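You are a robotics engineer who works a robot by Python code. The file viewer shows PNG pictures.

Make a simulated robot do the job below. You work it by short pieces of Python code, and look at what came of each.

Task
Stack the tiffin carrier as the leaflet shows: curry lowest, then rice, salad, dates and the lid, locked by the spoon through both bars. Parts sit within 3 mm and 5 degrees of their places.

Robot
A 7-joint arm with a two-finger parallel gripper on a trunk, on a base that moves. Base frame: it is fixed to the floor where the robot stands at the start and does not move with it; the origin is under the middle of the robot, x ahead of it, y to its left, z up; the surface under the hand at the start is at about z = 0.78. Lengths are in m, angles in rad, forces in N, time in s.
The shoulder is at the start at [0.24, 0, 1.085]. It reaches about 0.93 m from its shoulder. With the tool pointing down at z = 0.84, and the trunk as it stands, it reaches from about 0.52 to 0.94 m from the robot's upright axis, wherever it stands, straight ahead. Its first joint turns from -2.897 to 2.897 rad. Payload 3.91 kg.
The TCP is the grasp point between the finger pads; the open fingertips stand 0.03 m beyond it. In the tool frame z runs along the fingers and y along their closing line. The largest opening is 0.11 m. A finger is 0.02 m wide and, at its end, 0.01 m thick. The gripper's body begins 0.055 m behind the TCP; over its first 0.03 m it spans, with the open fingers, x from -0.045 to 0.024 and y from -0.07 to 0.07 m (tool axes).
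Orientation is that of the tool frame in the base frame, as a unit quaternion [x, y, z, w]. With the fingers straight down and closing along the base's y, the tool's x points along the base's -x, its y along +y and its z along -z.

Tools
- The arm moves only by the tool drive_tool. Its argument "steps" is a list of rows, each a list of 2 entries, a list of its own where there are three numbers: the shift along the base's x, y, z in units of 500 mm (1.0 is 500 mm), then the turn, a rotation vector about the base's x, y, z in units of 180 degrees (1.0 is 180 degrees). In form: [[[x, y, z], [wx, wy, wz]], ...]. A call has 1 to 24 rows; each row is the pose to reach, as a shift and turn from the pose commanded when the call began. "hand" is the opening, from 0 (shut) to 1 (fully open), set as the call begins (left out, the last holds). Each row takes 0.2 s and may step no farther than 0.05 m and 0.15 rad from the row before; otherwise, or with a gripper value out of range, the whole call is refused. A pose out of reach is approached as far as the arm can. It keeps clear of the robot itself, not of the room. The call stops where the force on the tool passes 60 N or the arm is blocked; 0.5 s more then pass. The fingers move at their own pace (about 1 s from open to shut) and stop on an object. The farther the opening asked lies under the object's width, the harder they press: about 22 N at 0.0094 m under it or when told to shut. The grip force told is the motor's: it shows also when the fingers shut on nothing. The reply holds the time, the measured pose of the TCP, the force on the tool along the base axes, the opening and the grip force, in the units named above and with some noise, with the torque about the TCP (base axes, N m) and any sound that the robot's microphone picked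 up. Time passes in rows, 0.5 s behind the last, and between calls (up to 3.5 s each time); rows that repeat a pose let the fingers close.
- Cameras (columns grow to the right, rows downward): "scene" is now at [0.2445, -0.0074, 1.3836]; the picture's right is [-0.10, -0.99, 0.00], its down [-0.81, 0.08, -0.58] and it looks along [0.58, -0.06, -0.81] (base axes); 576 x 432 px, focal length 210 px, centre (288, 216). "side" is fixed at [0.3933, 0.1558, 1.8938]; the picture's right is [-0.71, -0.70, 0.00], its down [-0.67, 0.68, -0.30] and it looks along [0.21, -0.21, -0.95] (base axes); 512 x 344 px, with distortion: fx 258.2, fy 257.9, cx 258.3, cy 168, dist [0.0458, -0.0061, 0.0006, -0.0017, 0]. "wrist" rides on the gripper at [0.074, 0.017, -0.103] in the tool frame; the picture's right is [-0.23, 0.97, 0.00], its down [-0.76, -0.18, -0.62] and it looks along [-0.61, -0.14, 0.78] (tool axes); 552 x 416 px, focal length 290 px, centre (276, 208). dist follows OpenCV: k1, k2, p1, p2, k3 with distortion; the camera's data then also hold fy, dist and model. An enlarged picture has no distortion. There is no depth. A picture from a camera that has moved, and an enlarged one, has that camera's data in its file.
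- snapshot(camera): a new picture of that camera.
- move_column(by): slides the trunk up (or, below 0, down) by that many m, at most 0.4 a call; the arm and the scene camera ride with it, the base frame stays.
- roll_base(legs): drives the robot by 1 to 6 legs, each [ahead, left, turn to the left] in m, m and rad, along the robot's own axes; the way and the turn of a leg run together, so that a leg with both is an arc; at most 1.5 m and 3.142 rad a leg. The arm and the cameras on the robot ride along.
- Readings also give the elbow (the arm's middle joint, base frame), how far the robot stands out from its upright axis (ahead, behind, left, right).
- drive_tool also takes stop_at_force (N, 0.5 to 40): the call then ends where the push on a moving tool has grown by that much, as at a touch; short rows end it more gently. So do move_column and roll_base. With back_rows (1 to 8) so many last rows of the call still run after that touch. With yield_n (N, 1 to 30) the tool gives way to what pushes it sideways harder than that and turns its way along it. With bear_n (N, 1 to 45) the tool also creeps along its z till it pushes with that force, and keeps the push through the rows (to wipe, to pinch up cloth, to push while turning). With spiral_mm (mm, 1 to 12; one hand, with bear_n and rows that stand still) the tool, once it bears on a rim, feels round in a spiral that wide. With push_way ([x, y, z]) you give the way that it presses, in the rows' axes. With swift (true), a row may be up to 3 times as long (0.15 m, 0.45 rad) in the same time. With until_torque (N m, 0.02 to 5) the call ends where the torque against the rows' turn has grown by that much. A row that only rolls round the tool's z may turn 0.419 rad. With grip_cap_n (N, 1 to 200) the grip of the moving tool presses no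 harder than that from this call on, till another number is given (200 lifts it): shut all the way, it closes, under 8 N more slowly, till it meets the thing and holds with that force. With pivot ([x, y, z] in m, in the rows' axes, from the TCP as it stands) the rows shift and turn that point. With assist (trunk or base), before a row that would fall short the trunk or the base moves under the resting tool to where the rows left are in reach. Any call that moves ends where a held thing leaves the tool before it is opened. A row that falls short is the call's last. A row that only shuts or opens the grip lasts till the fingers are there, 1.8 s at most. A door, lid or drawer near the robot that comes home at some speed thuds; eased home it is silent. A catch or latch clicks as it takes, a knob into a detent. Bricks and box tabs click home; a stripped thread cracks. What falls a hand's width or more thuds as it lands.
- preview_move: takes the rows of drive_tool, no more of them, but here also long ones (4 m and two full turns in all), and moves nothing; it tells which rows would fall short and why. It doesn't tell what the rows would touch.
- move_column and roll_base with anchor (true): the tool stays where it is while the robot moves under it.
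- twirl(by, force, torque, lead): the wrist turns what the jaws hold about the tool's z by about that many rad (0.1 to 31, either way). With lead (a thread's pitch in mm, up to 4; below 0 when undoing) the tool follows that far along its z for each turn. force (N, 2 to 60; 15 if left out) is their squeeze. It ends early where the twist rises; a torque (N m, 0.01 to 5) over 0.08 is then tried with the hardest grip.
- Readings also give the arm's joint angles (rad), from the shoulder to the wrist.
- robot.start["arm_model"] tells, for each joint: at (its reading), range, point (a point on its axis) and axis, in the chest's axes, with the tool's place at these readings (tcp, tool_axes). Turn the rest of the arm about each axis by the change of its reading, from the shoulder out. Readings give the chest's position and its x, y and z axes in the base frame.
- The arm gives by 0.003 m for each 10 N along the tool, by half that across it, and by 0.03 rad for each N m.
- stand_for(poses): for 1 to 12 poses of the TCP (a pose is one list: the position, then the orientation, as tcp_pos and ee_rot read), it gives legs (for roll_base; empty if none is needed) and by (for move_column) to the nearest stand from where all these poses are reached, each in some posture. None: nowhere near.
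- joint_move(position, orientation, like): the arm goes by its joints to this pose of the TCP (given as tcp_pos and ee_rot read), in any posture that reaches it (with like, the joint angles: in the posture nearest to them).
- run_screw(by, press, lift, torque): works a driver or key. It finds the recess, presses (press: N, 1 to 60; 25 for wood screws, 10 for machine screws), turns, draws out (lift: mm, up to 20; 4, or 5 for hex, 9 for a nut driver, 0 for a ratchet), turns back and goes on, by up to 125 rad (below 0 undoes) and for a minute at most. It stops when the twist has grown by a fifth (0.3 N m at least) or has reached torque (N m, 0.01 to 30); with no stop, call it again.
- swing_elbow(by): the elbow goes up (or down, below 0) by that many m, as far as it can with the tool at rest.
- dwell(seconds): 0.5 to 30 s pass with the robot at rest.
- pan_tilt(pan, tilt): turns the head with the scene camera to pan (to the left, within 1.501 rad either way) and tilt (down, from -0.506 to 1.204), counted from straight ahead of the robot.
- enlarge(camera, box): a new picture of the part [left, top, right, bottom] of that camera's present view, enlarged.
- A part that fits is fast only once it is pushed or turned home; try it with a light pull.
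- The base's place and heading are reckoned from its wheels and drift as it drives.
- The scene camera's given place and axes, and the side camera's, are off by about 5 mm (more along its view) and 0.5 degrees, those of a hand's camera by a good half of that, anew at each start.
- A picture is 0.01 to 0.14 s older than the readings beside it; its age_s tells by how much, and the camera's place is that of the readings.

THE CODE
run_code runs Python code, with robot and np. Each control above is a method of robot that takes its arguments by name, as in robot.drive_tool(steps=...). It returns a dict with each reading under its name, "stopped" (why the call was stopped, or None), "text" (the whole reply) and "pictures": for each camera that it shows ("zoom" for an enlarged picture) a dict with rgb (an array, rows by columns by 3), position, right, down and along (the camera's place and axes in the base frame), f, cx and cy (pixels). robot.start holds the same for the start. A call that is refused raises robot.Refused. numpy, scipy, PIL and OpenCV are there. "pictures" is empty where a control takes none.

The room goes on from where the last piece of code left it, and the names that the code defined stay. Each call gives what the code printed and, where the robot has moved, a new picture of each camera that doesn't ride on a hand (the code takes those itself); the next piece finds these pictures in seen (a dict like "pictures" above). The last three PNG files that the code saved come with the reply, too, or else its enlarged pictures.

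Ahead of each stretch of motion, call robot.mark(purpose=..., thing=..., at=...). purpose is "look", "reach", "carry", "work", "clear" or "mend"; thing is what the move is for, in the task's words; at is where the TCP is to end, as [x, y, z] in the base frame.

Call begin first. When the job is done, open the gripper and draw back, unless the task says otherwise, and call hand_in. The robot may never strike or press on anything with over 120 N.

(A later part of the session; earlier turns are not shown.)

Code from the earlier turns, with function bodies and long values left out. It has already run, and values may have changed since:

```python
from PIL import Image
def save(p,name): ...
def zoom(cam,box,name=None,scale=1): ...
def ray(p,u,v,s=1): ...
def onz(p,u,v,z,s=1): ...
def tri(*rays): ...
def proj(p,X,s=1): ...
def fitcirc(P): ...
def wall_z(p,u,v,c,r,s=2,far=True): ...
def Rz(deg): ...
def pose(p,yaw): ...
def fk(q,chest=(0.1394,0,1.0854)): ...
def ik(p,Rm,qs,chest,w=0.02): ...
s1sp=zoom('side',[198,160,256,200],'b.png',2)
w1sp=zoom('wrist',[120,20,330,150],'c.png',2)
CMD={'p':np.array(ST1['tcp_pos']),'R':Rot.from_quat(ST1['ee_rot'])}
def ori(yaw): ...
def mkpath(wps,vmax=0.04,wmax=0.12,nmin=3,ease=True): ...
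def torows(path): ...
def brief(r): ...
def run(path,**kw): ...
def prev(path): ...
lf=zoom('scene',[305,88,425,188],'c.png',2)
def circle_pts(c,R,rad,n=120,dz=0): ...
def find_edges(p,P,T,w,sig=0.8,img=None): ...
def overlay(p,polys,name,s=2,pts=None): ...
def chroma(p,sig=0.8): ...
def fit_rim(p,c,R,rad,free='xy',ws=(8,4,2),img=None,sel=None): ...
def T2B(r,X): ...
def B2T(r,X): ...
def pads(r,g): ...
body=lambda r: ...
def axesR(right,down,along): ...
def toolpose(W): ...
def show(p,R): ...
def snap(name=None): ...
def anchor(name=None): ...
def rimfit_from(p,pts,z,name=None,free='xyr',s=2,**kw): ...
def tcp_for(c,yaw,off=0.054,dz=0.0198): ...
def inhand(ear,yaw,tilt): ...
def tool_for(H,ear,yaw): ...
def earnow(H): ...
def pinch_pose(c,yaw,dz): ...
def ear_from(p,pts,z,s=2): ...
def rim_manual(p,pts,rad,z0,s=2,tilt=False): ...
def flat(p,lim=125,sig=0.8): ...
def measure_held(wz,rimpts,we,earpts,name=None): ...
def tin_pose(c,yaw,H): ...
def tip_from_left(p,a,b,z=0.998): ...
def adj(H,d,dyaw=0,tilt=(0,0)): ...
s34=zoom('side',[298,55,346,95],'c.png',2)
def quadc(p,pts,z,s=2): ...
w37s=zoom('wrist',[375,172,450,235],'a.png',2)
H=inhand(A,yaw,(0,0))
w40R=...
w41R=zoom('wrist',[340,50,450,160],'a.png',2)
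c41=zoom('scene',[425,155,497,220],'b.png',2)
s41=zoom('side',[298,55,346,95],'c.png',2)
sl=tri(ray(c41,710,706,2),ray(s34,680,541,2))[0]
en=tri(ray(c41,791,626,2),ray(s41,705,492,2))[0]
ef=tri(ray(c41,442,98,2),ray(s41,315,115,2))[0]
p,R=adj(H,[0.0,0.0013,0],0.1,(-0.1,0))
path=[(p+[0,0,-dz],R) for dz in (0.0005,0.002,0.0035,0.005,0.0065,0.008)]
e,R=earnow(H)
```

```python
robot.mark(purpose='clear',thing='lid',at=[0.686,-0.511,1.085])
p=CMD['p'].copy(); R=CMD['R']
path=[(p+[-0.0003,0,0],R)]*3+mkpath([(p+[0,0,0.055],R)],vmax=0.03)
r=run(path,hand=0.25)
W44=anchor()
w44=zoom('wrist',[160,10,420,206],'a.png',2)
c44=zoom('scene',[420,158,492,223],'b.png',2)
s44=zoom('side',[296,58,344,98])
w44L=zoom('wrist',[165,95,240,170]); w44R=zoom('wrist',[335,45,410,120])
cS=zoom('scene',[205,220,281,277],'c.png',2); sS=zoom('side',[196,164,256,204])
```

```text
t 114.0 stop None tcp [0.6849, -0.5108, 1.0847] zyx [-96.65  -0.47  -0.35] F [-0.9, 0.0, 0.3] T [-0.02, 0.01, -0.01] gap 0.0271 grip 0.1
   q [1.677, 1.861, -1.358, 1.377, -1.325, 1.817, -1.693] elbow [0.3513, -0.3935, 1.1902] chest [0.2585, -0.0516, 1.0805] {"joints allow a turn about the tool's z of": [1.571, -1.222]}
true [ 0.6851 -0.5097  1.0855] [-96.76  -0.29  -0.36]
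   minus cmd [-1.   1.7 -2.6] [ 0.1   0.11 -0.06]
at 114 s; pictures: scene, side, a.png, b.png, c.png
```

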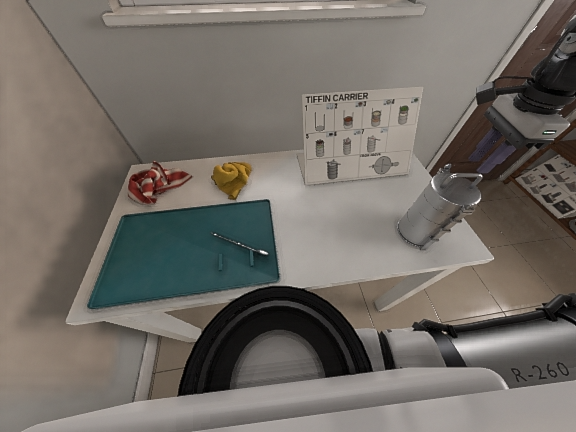

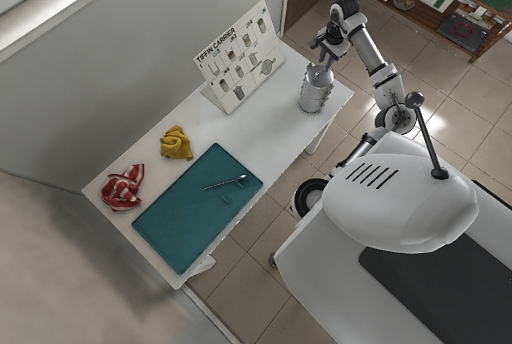

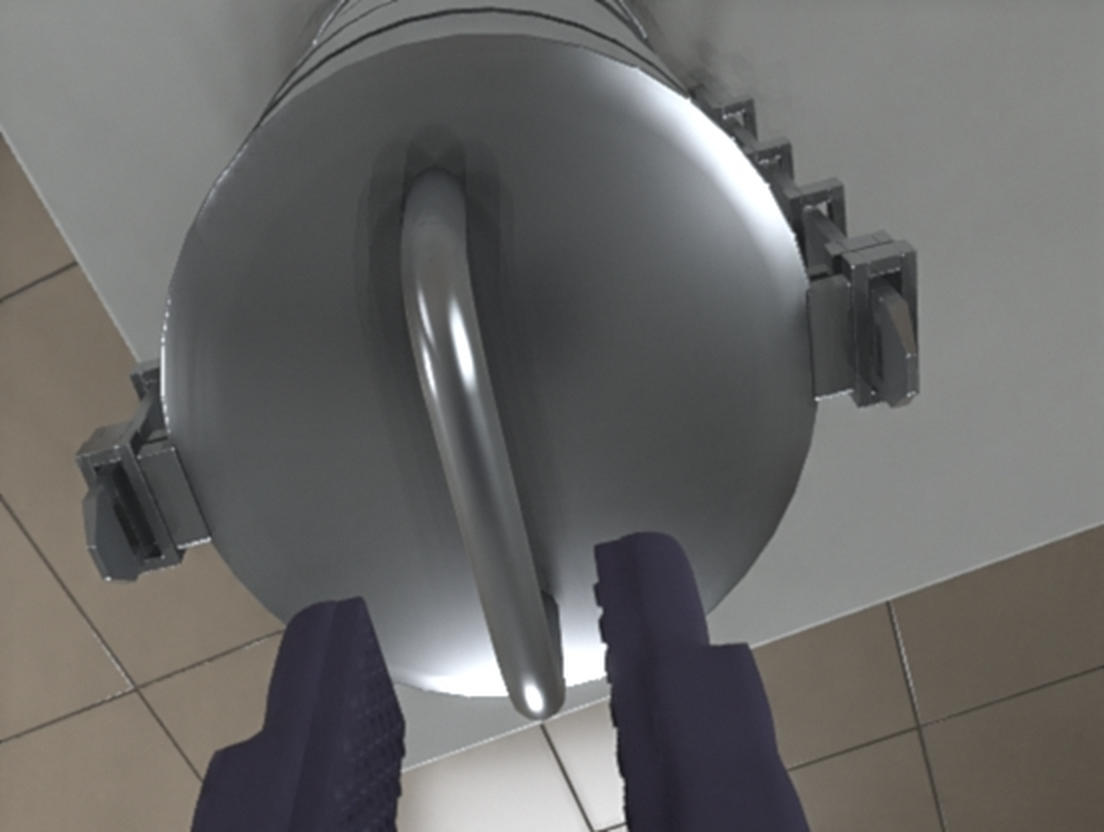

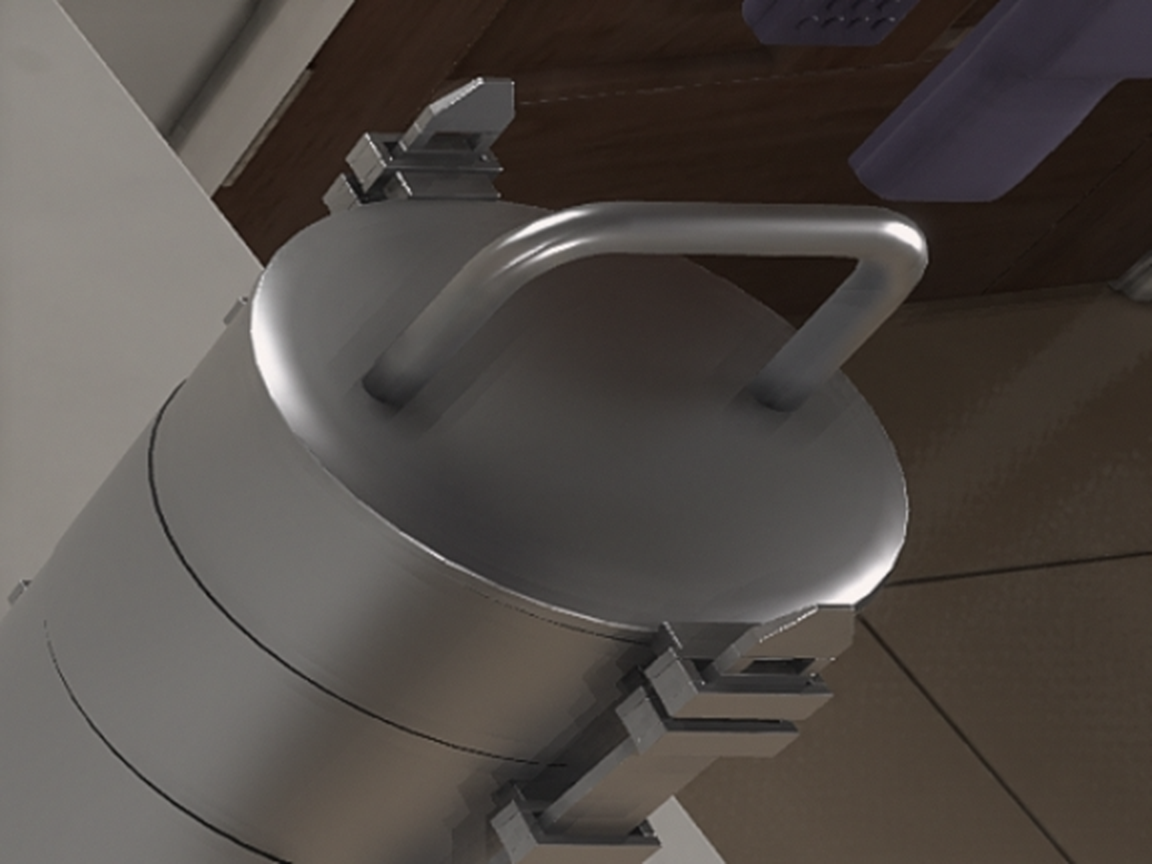

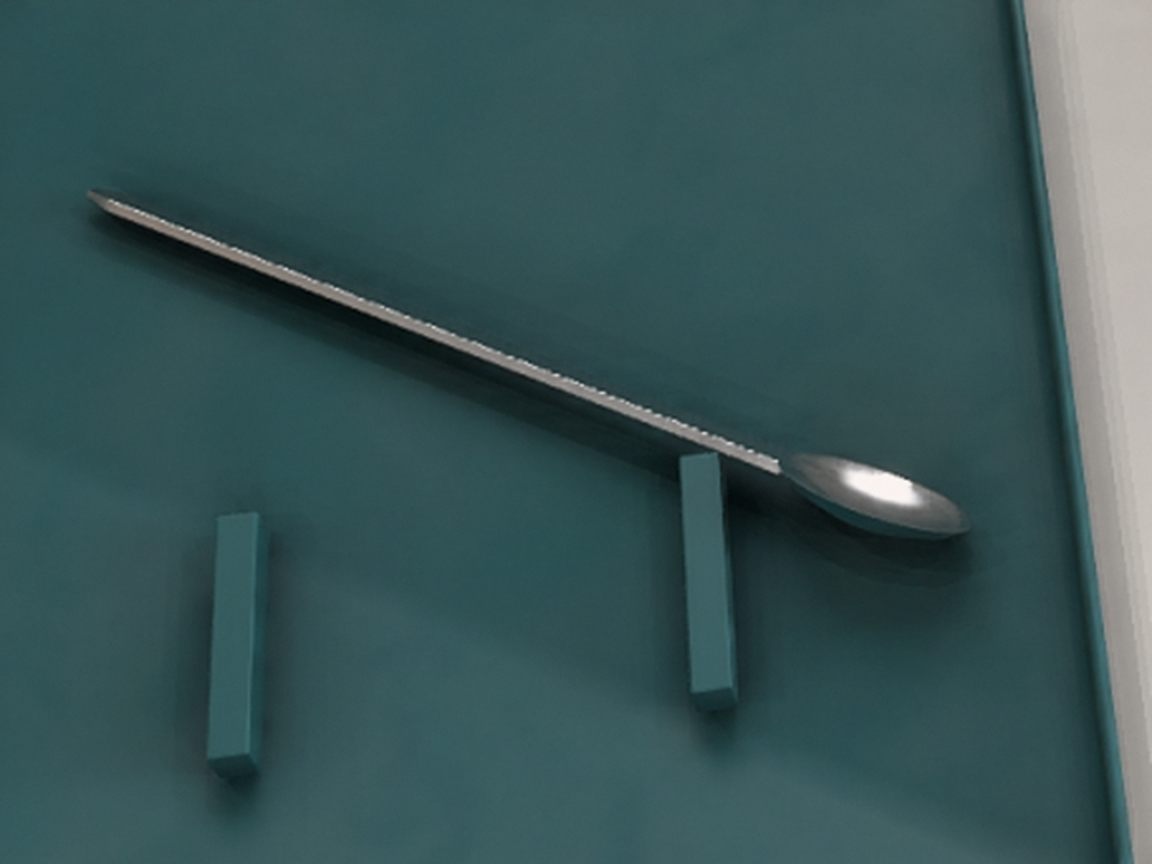

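```python
print('w1',onz(w1sp,1008,638,0.786,2),onz(w1sp,350,467,0.7915,2),'bowl end',onz(w1sp,180,430,0.793,2),'rest',onz(w1sp,407,473,0.793,2),onz(w1sp,437,466,0.793,2))
print('w37',onz(w37s,728,178,0.787,2),onz(w37s,316,722,0.7895,2))
print('scene',onz(cS,88,193,0.786,2),onz(cS,779,467,0.7915,2),onz(cS,972,527,0.793,2))
print('side',onz(s1sp,710,324,0.7935,2),onz(s1sp,857,267,0.793,2),onz(s1sp,662,343,0.793,2),onz(s1sp,640,364,0.793,2))
Image.fromarray(w44L['rgb']).resize((1104,832),Image.LANCZOS).save('a.png')
Image.fromarray(w44R['rgb']).resize((1104,832),Image.LANCZOS).save('b.png')
# leaflet plan view, rectified by the panel's perspective
lf3=zoom('scene',[366,154,402,178],'c.png',2)
```

```text
w1 [0.7396 0.1534 0.786 ] [0.6593 0.0077 0.7915] bowl end [ 0.6421 -0.0268  0.793 ] rest [0.6633 0.0208 0.793 ] [0.6634 0.0283 0.793 ]
w37 [0.739  0.1544 0.787 ] [0.716  0.1142 0.7895]
scene [0.7444 0.1587 0.786 ] [0.661  0.01   0.7915] [ 0.6431 -0.0283  0.793 ]
side [0.6608 0.0087 0.7935] [ 0.645  -0.0283  0.793 ] [0.666  0.0207 0.793 ] [0.666  0.0285 0.793 ]
at 114 s; pictures: a.png, b.png, c.png
```

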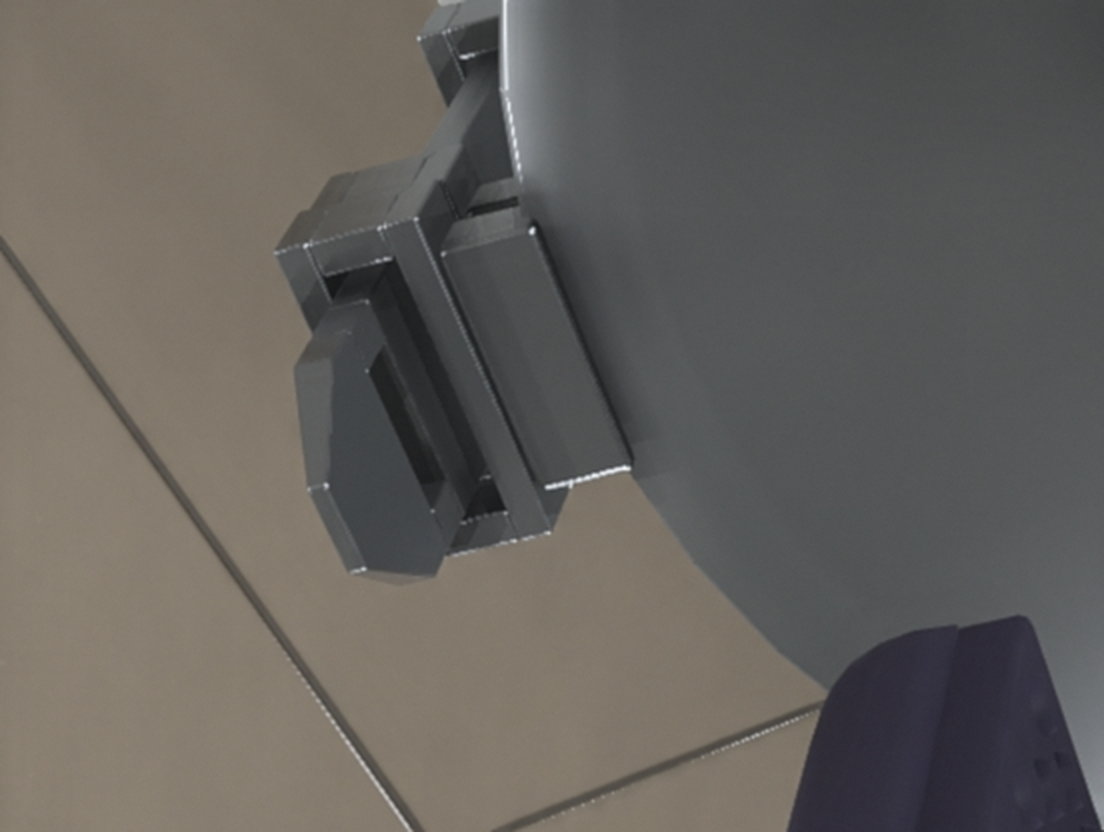

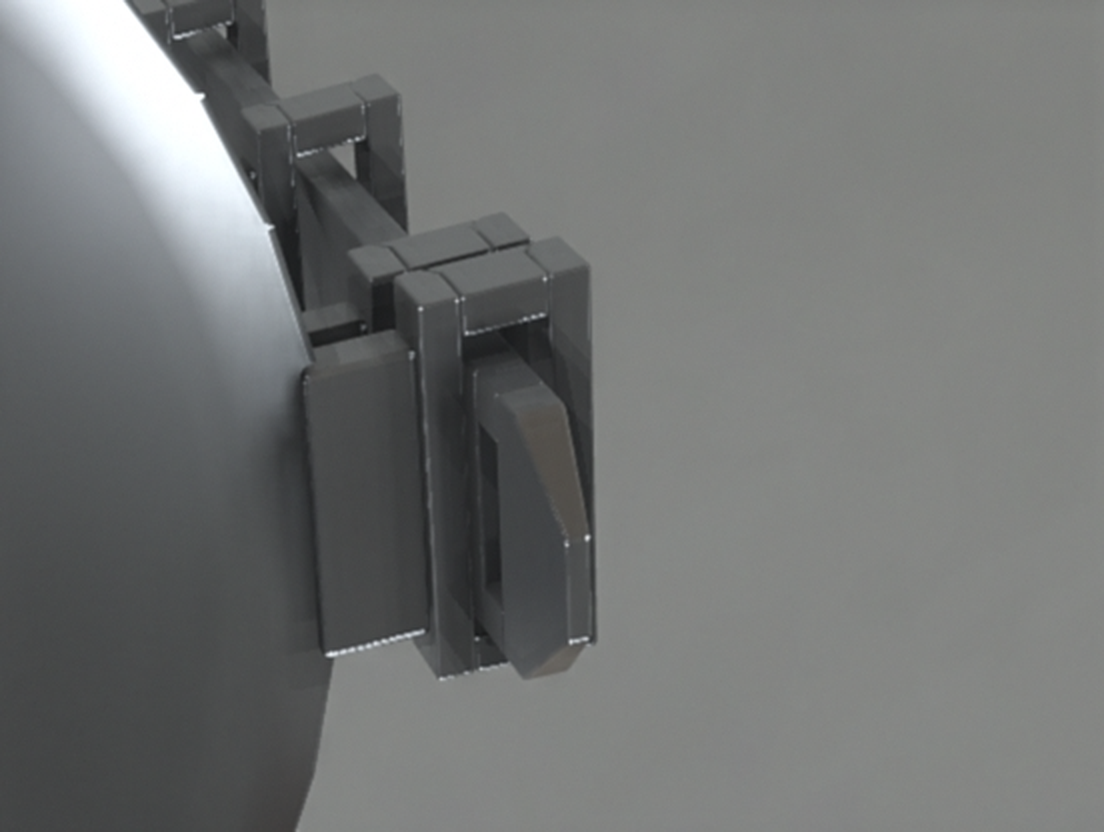

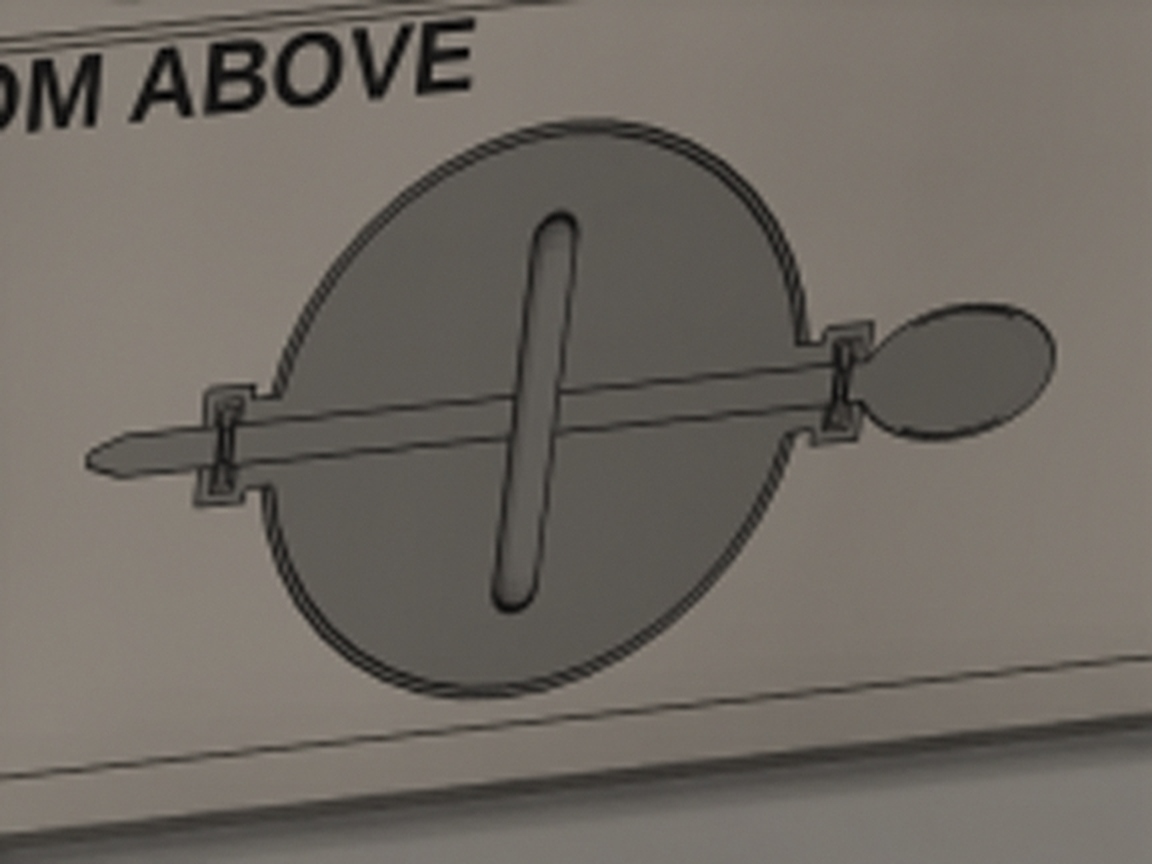

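```python
E=np.array([0.6593,0.0080,0]); ang=61.3; a_=Rz(ang).apply([1,0,0]); n_=Rz(ang).apply([0,-1,0])
def sp(s,n,z): return E+s*a_+n*n_+[0,0,z]
path=mkpath([([0.685,-0.38,1.085],ori(-101)),([0.682,-0.07,0.95],ori(-114)),(sp(0.038,0.004,0.848),ori(ang-180))],vmax=0.0425,wmax=0.12)
if 'every row' in prev(path):
    robot.mark(purpose='reach',thing='spoon',at=list(sp(0.038,0.004,0.816)))
    r=run(path,hand=0.25)
    W45=anchor('a.png')
    w45=zoom('wrist',[170,0,390,260],'b.png',2)
```

```text
16 rows: every row is in reach
t 117.6 stop None tcp [0.6792, 0.0391, 0.8496] zyx [-118.56   -0.14    0.22] F [0.8, 0.7, -0.3] T [0.02, -0.01, -0.01] gap 0.0271 grip 0.1
   q [0.888, 1.785, -1.749, 2.377, -1.548, 1.292, 0.393] elbow [0.6066, -0.3012, 1.1519] chest [0.2586, -0.0514, 1.0811] {"joints allow a turn about the tool's z of": [2.618, -3.316]}
true [0.6797 0.0403 0.8496] [-118.6     0.03    0.05]
   minus cmd [-1.3  0.9  1.6] [0.05 0.03 0.1 ]
at 118 s; pictures: scene, side, a.png, b.png
```

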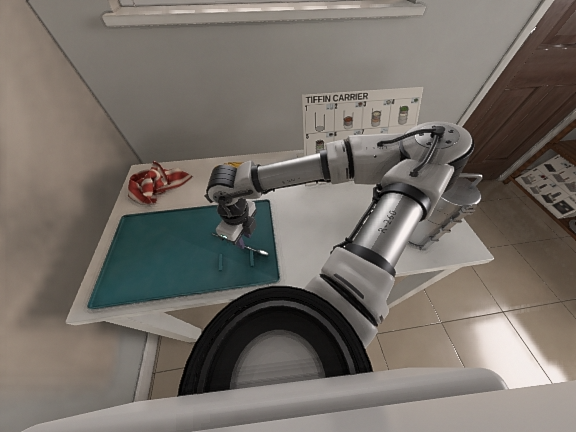

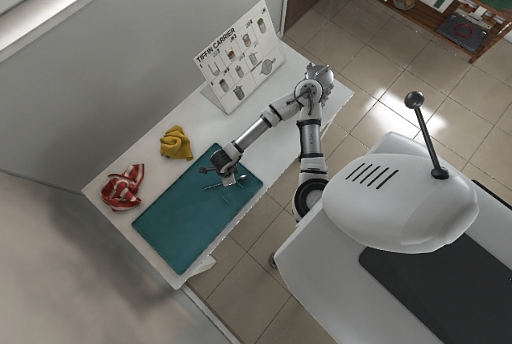

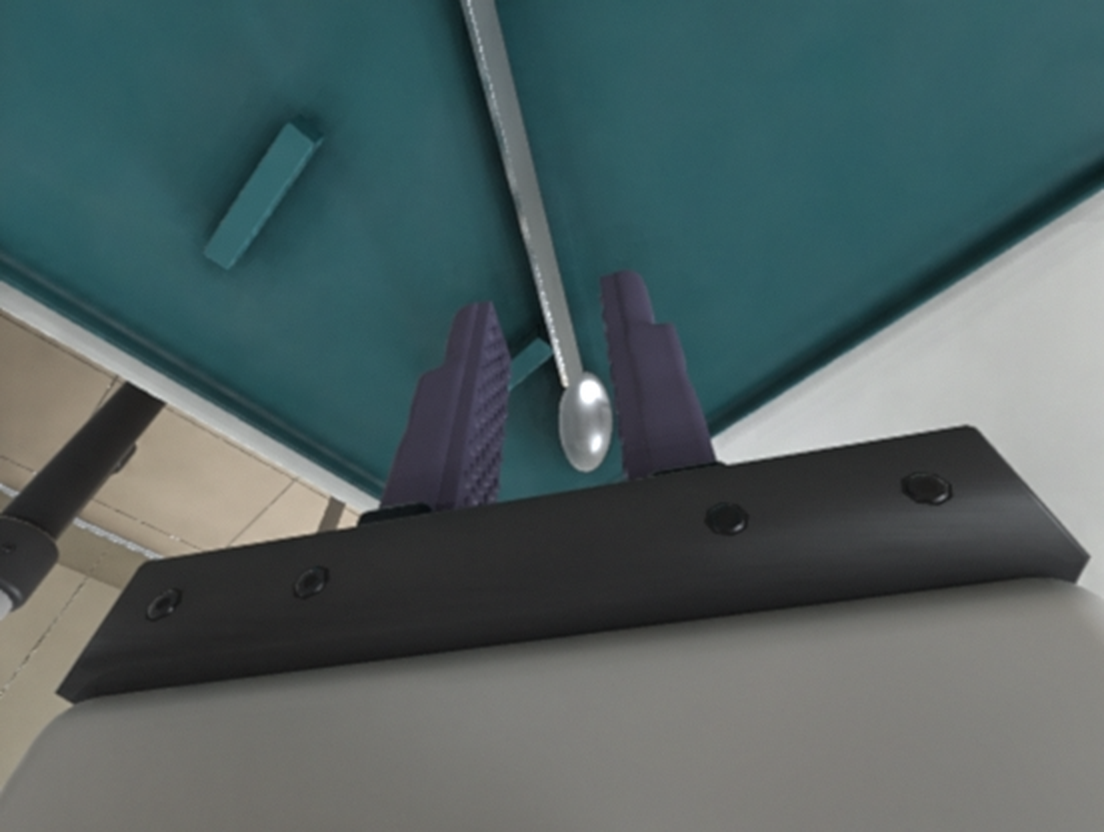

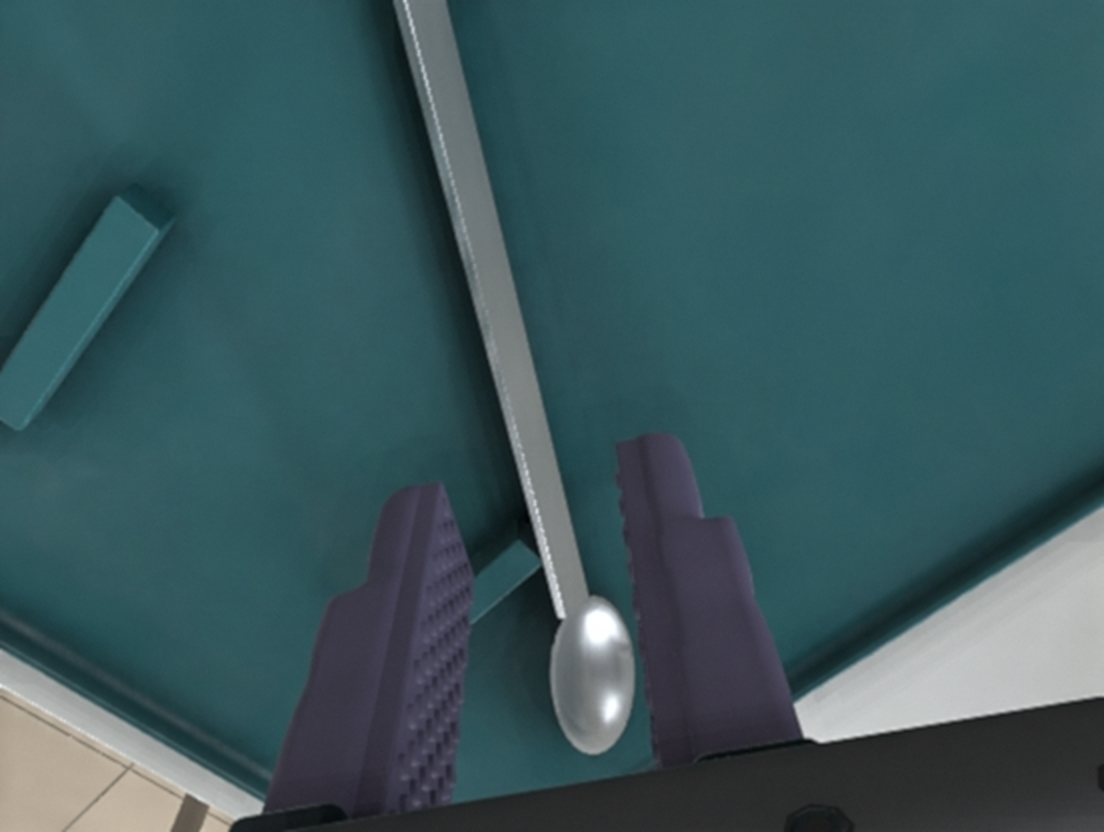

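```python
def sn(X): d=np.array(X)-E; return np.array([d@a_,d@n_,X[2]]).round(4)
print('rest2 corners',tri(ray(w1sp,767,362,2),ray(w45,161,231,2)),tri(ray(w1sp,798,353,2),ray(w45,118,195,2)))
print('rest2 base',onz(w45,136,184,0.783,2),onz(w45,177,217,0.783,2), 'top', onz(w45,118,195,0.793,2),onz(w45,161,231,0.793,2))
print('rest1',sn(onz(w45,541,566,0.793,2)),sn(onz(w45,519,540,0.793,2)))
for u,z in [((394,0),0.789),((447,0),0.785),((490,370),0.792),((530,360),0.787),((556,617),0.794),((588,597),0.789),((594,754),0.793)]: print(u,sn(onz(w45,*u,z,2)))
print('hand',sn(CMD['p']))
```

```text
rest2 corners (array([0.6591, 0.1094, 0.7918]), [0.0005, 0.0005]) (array([0.6588, 0.1169, 0.7923]), [0.0004, 0.0004])
rest2 base [0.6582 0.1165 0.783 ] [0.659  0.1091 0.783 ] top [0.659  0.1164 0.793 ] [0.6595 0.1089 0.793 ]
rest1 [ 0.0133 -0.003   0.793 ] [ 0.0202 -0.0059  0.793 ]
(394, 0) [ 0.1088 -0.0027  0.789 ]
(447, 0) [0.107  0.0043 0.785 ]
(490, 370) [ 0.0544 -0.0028  0.792 ]
(530, 360) [0.0528 0.004  0.787 ]
(556, 617) [ 0.0009 -0.0026  0.794 ]
(588, 597) [0.001  0.0044 0.789 ]
(594, 754) [-0.0409 -0.0025  0.793 ]
hand [0.0381 0.0024 0.8496]
at 118 s; pictures: none, as the robot has not moved
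```

```python
R=ori(ang-180)
robot.mark(purpose='work',thing='spoon',at=list(sp(0.037,0.026,0.816)))
pts=[(0.038,0.003,0.838),(0.038,0.003,0.824),(0.038,0.004,0.8165),(0.038,0.010,0.816),(0.038,0.022,0.816),(0.038,0.034,0.816),(0.038,0.039,0.816),(0.0375,0.033,0.816),(0.037,0.026,0.816)]
r=run([(sp(*q),R) for q in pts],stop_at_force=6)
W46=anchor('a.png')
w46=zoom('wrist',[170,0,390,260],'b.png',2)
c46=zoom('scene',[205,205,285,277],'c.png',2)
print('hand',sn(CMD['p']))
```

```text
t 121.3 stop None tcp [0.7001, 0.0275, 0.8153] zyx [-118.5    -0.14    0.22] F [0.4, 0.0, 0.9] T [-0.04, 0.01, 0.01] gap 0.0271 grip 0.0
   q [0.887, 1.744, -1.841, 2.307, -1.625, 1.251, 0.333] elbow [0.6083, -0.3074, 1.1356] chest [0.2585, -0.0515, 1.0811] {"joints allow a turn about the tool's z of": [2.618, -3.316]}
true [0.7006 0.0284 0.8157] [-118.49   -0.09    0.16]
   minus cmd [ 0.8  0.5 -0.3] [ 0.16 -0.09  0.21]
hand [0.0378 0.0264 0.8157]
at 121 s; pictures: scene, side, a.png, b.png, c.png
```

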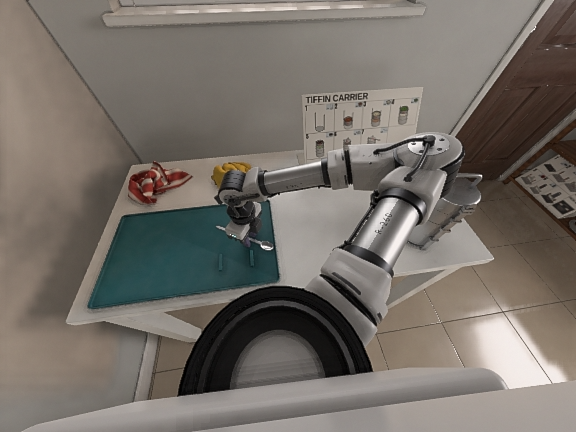

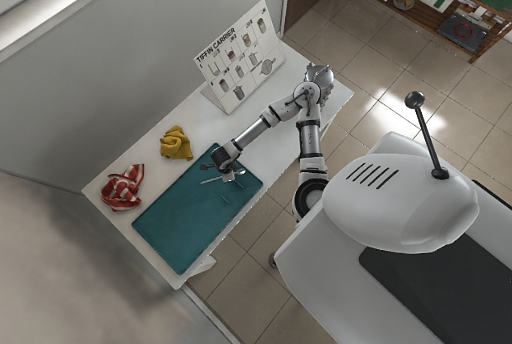

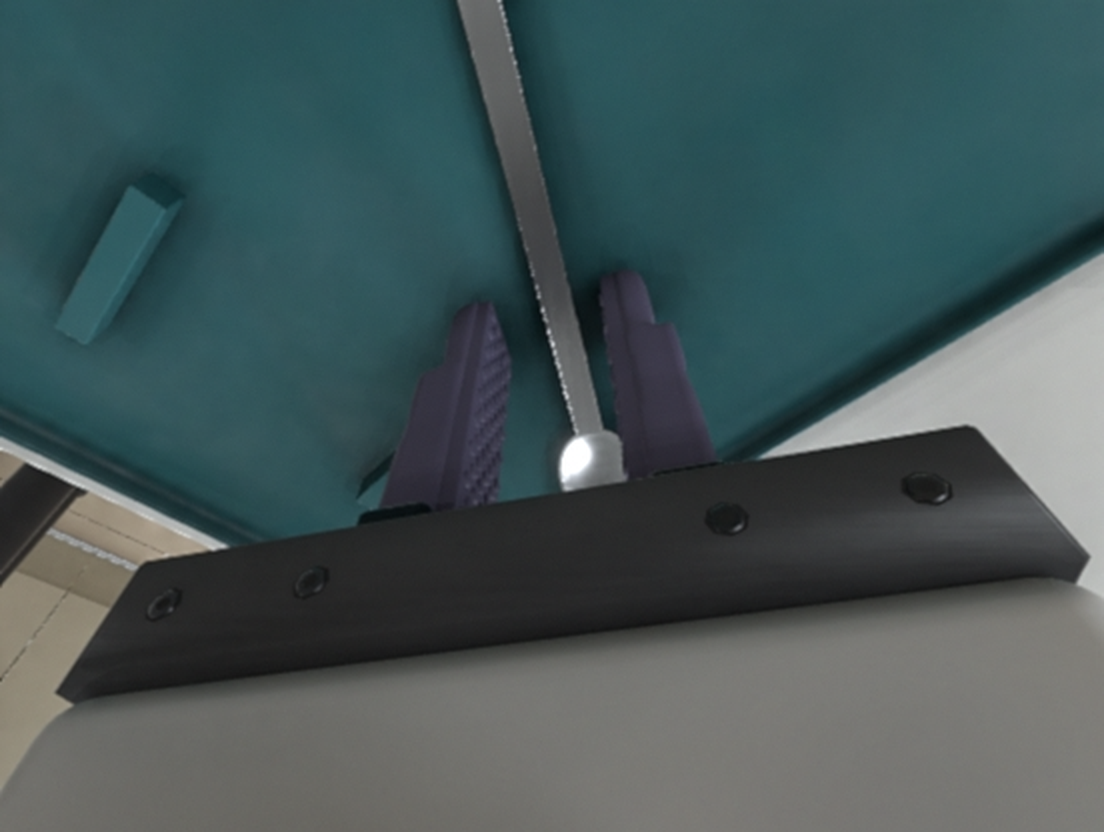

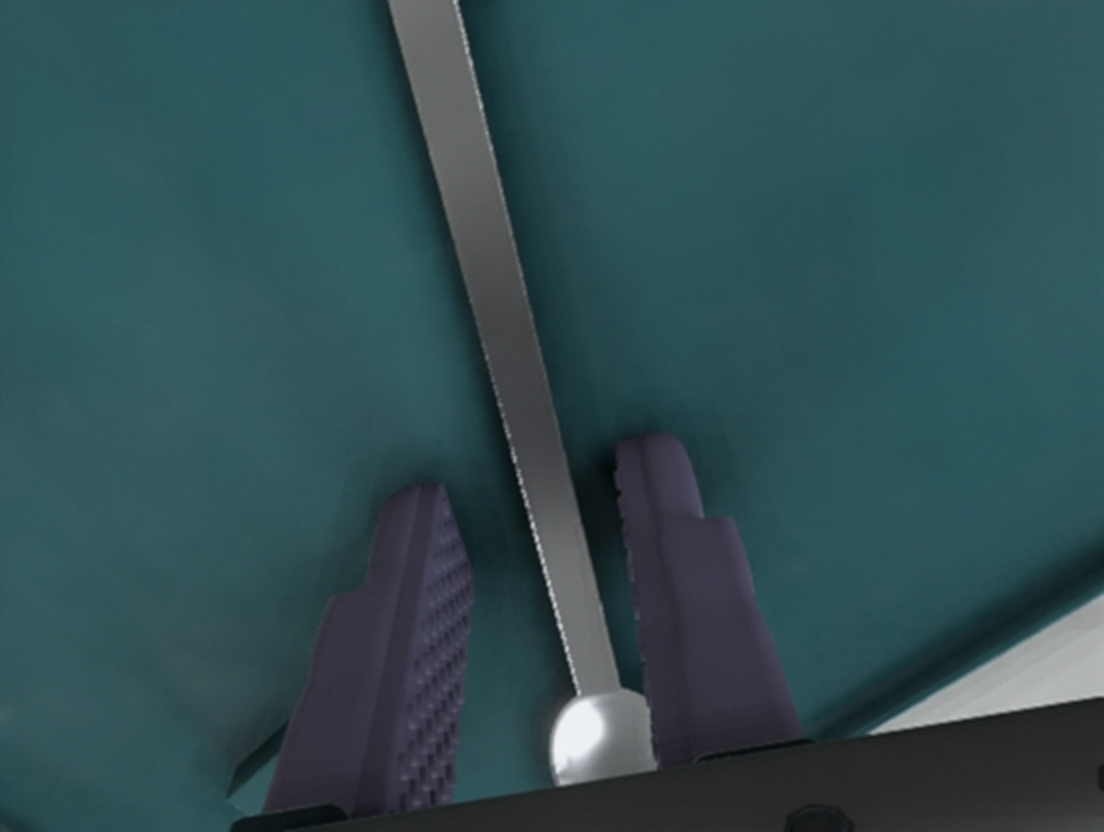

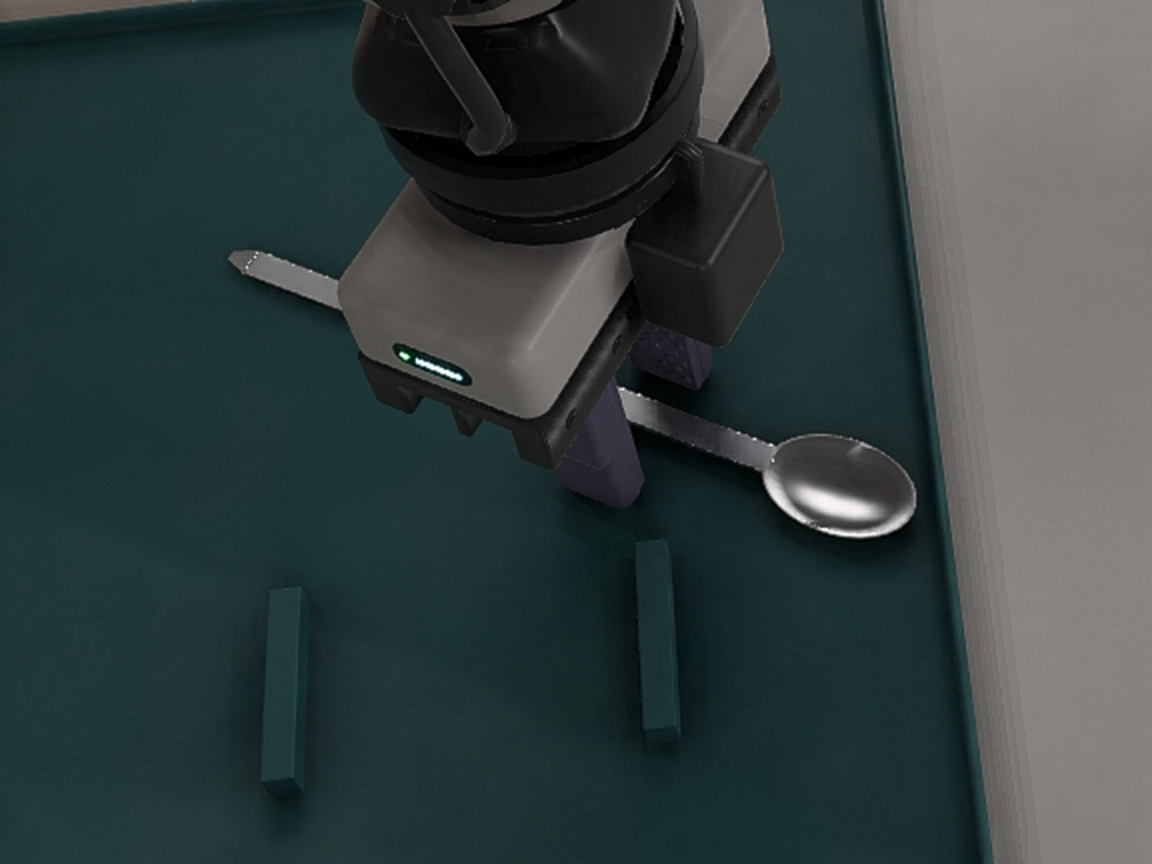

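```python
for z in (0.784,0.786,0.788):
    A=[onz(w46,*u,z,2) for u in [(389,0),(459,0),(579,696),(620,688)]]
    m0=(A[0]+A[1])/2; m1=(A[2]+A[3])/2; d=m0-m1; nn=np.array([d[1],-d[0],0])/np.hypot(*d[:2])
    print(z,sn(m0),sn(m1),np.degrees(np.arctan2(d[1],d[0])),(A[1]-A[0])@nn,(A[3]-A[2])@nn)
print(sn(onz(c46,228,259,0.785,2)),sn(onz(c46,768,457,0.786,2)),sn(onz(c46,915,510,0.787,2)))
w46b=zoom('wrist',[255,185,335,250],'a.png',2)
```

```text
0.784 [0.1083 0.0286 0.784 ] [-0.0014  0.0292  0.784 ] 61.6103831608752 0.008073105363005656 0.007952681866476081
0.786 [0.1084 0.0288 0.786 ] [0.0002 0.0294 0.786 ] 61.61038316087528 0.007953680727458272 0.00783503864359917
0.788 [0.1084 0.029  0.788 ] [0.0019 0.0296 0.788 ] 61.6103831608753 0.0078342560919108 0.007717395420722251
[0.1721 0.0299 0.785 ] [0.0039 0.0326 0.786 ] [-0.0389  0.0332  0.787 ]
at 121 s; pictures: a.png
```

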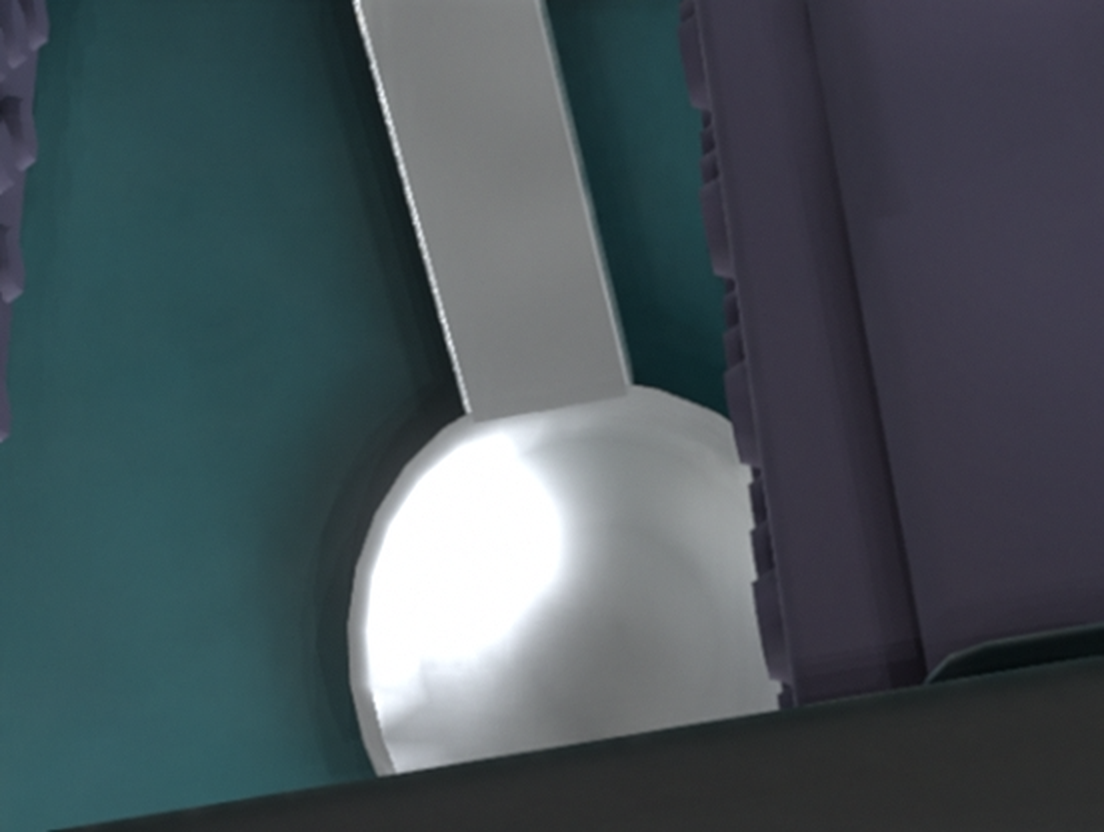

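```python
b1=zoom('scene',[256,236,280,254],'a.png',2)
b2=zoom('side',[228,162,252,180],'b.png',2)
im=Image.fromarray(lf['rgb']).crop((100,295,200,370)).resize((1000,750),Image.LANCZOS)
z=zoom('scene',[320,154,348,175]); Image.fromarray(z['rgb']).resize((1152,864),Image.LANCZOS).save('c.png')
sl=zoom('side',[238,84,258,100]); sl2=zoom('side',[256,54,280,72])
both=np.vstack([sl['rgb'],sl2['rgb']]); Image.fromarray(both).resize((768,1038),Image.LANCZOS).save('c.png')
```

```text
at 121 s; pictures: a.png, b.png, c.png
```

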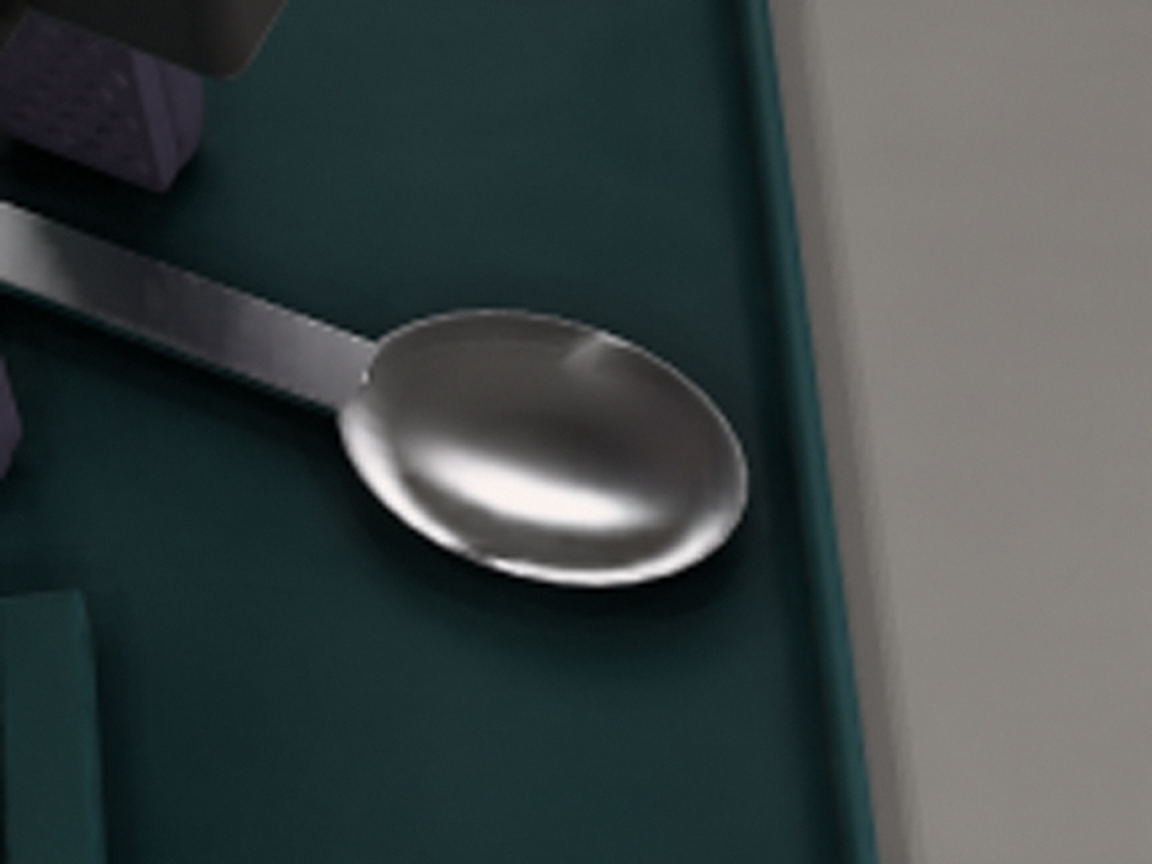

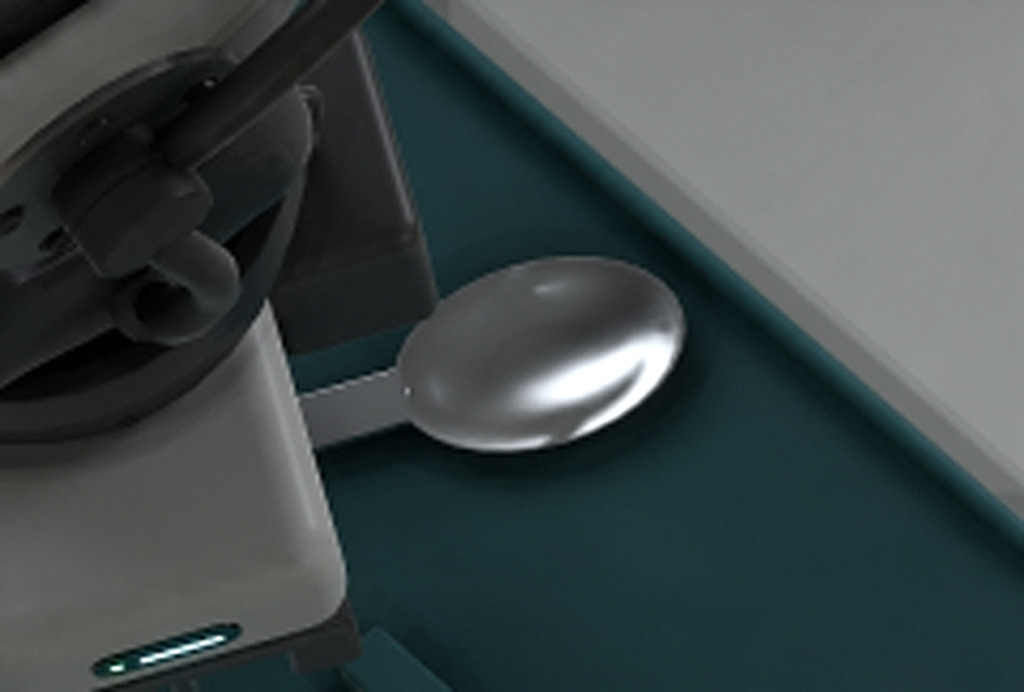

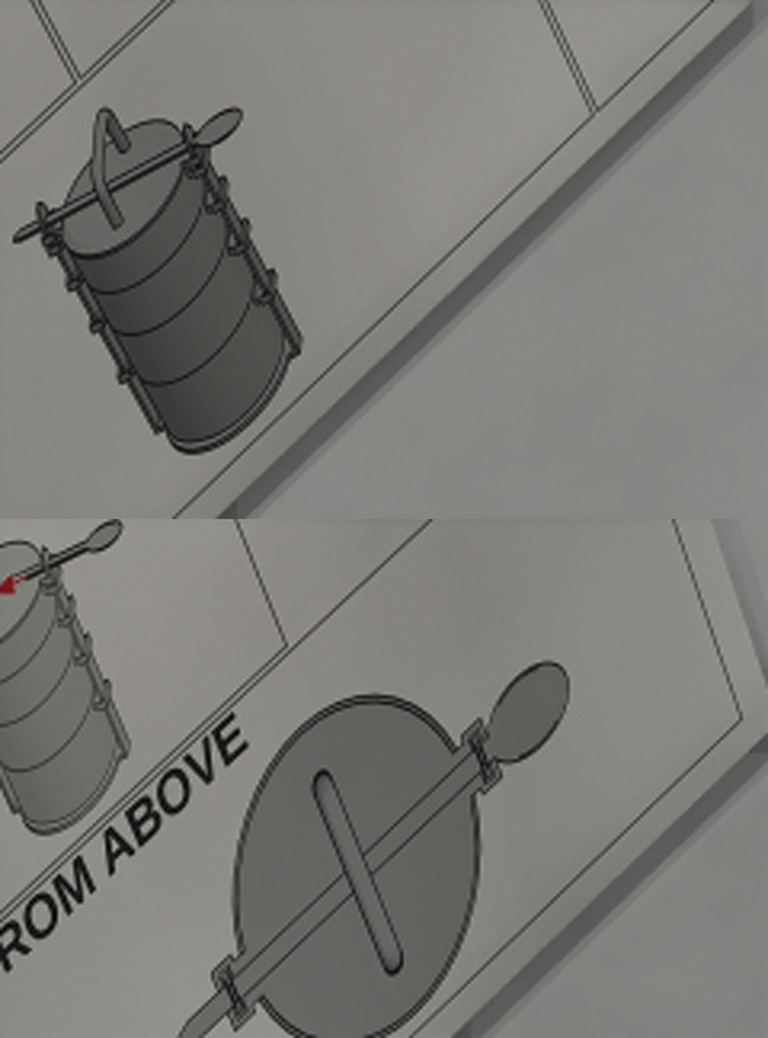

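```python
R=ori(61.6-180)
robot.mark(purpose='reach',thing='spoon',at=list(sp(0.0135,0.0294,0.813)))
pts=[(0.030,0.0275,0.816),(0.018,0.029,0.8158),(0.0135,0.0294,0.815),(0.0135,0.0294,0.8135),(0.0135,0.0294,0.812),(0.0135,0.0294,0.8105),(0.0135,0.0294,0.809)]
r=run([(sp(*q),R) for q in pts],stop_at_force=3,hand=0.17)
W47=anchor()
w47=zoom('wrist',[200,60,380,260],'a.png',2)
c47=zoom('scene',[235,222,280,256],'b.png',2)
print('hand',sn(CMD['p']))
```

```text
time: 123.5
tcp_pos: [0.6932, 0.002, 0.8139]
ee_rot: [0.859, 0.511, 0.002, -0.001]
contact_force: [-0.2, -0.2, 0.5]
wrist_torque: [-0.02, 0.01, -0.02]
finger_gap: 0.0183
grasp_force: 0.1
joint angles: [0.965, 1.756, -1.854, 2.346, -1.637, 1.237, 0.291]
elbow: [0.5876, -0.3232, 1.1391]
joints allow a turn about the tool's z of: [2.618, -3.142]
trunk travel left (down, up): [-0.597, 0.086]
robot x, y, heading: [0.1161, -0.0465, -0.003]
stands out: [0.649, 0.34, 0.34, 0.346]
chest position: [0.2584, -0.0515, 1.081]
chest axes: [[1.0, -0.0011, 0.0001], [0.0011, 1.0, 0.0], [-0.0001, 0.0, 1.0]]
head pan, tilt: [-0.099, 0.948]
stopped in row 7: the force on the tool changed by as much as was asked; the commanded pose now lies on the row's line, as far along as the tool got
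t 123.5 stop stopped in row 7: the force on the tool changed by as much as was asked; the commanded pose now lies on the row's line, as far along as the tool got tcp [0.6932, 0.002, 0.8139] zyx [-118.5    -0.14    0.22] F [-0.2, -0.2, 0.5] T [-0.02, 0.01, -0.02] gap 0.0183 grip 0.1
   q [0.965, 1.756, -1.854, 2.346, -1.637, 1.237, 0.291] elbow [0.5876, -0.3232, 1.1391] chest [0.2584, -0.0515, 1.081] {"joints allow a turn about the tool's z of": [2.618, -3.142], 'stopped in row 7': "the force on the tool changed by as much as was asked; the commanded pose now lies on the row's line, as far along as the tool got"}
true [0.693  0.0046 0.8139] [-118.52   -0.07    0.17]
   minus cmd [-0.2  2.6 -0. ] [-0.04  0.07 -0.02]
hand [0.0132 0.0312 0.8139]
at 124 s; pictures: scene, side, a.png, b.png
```

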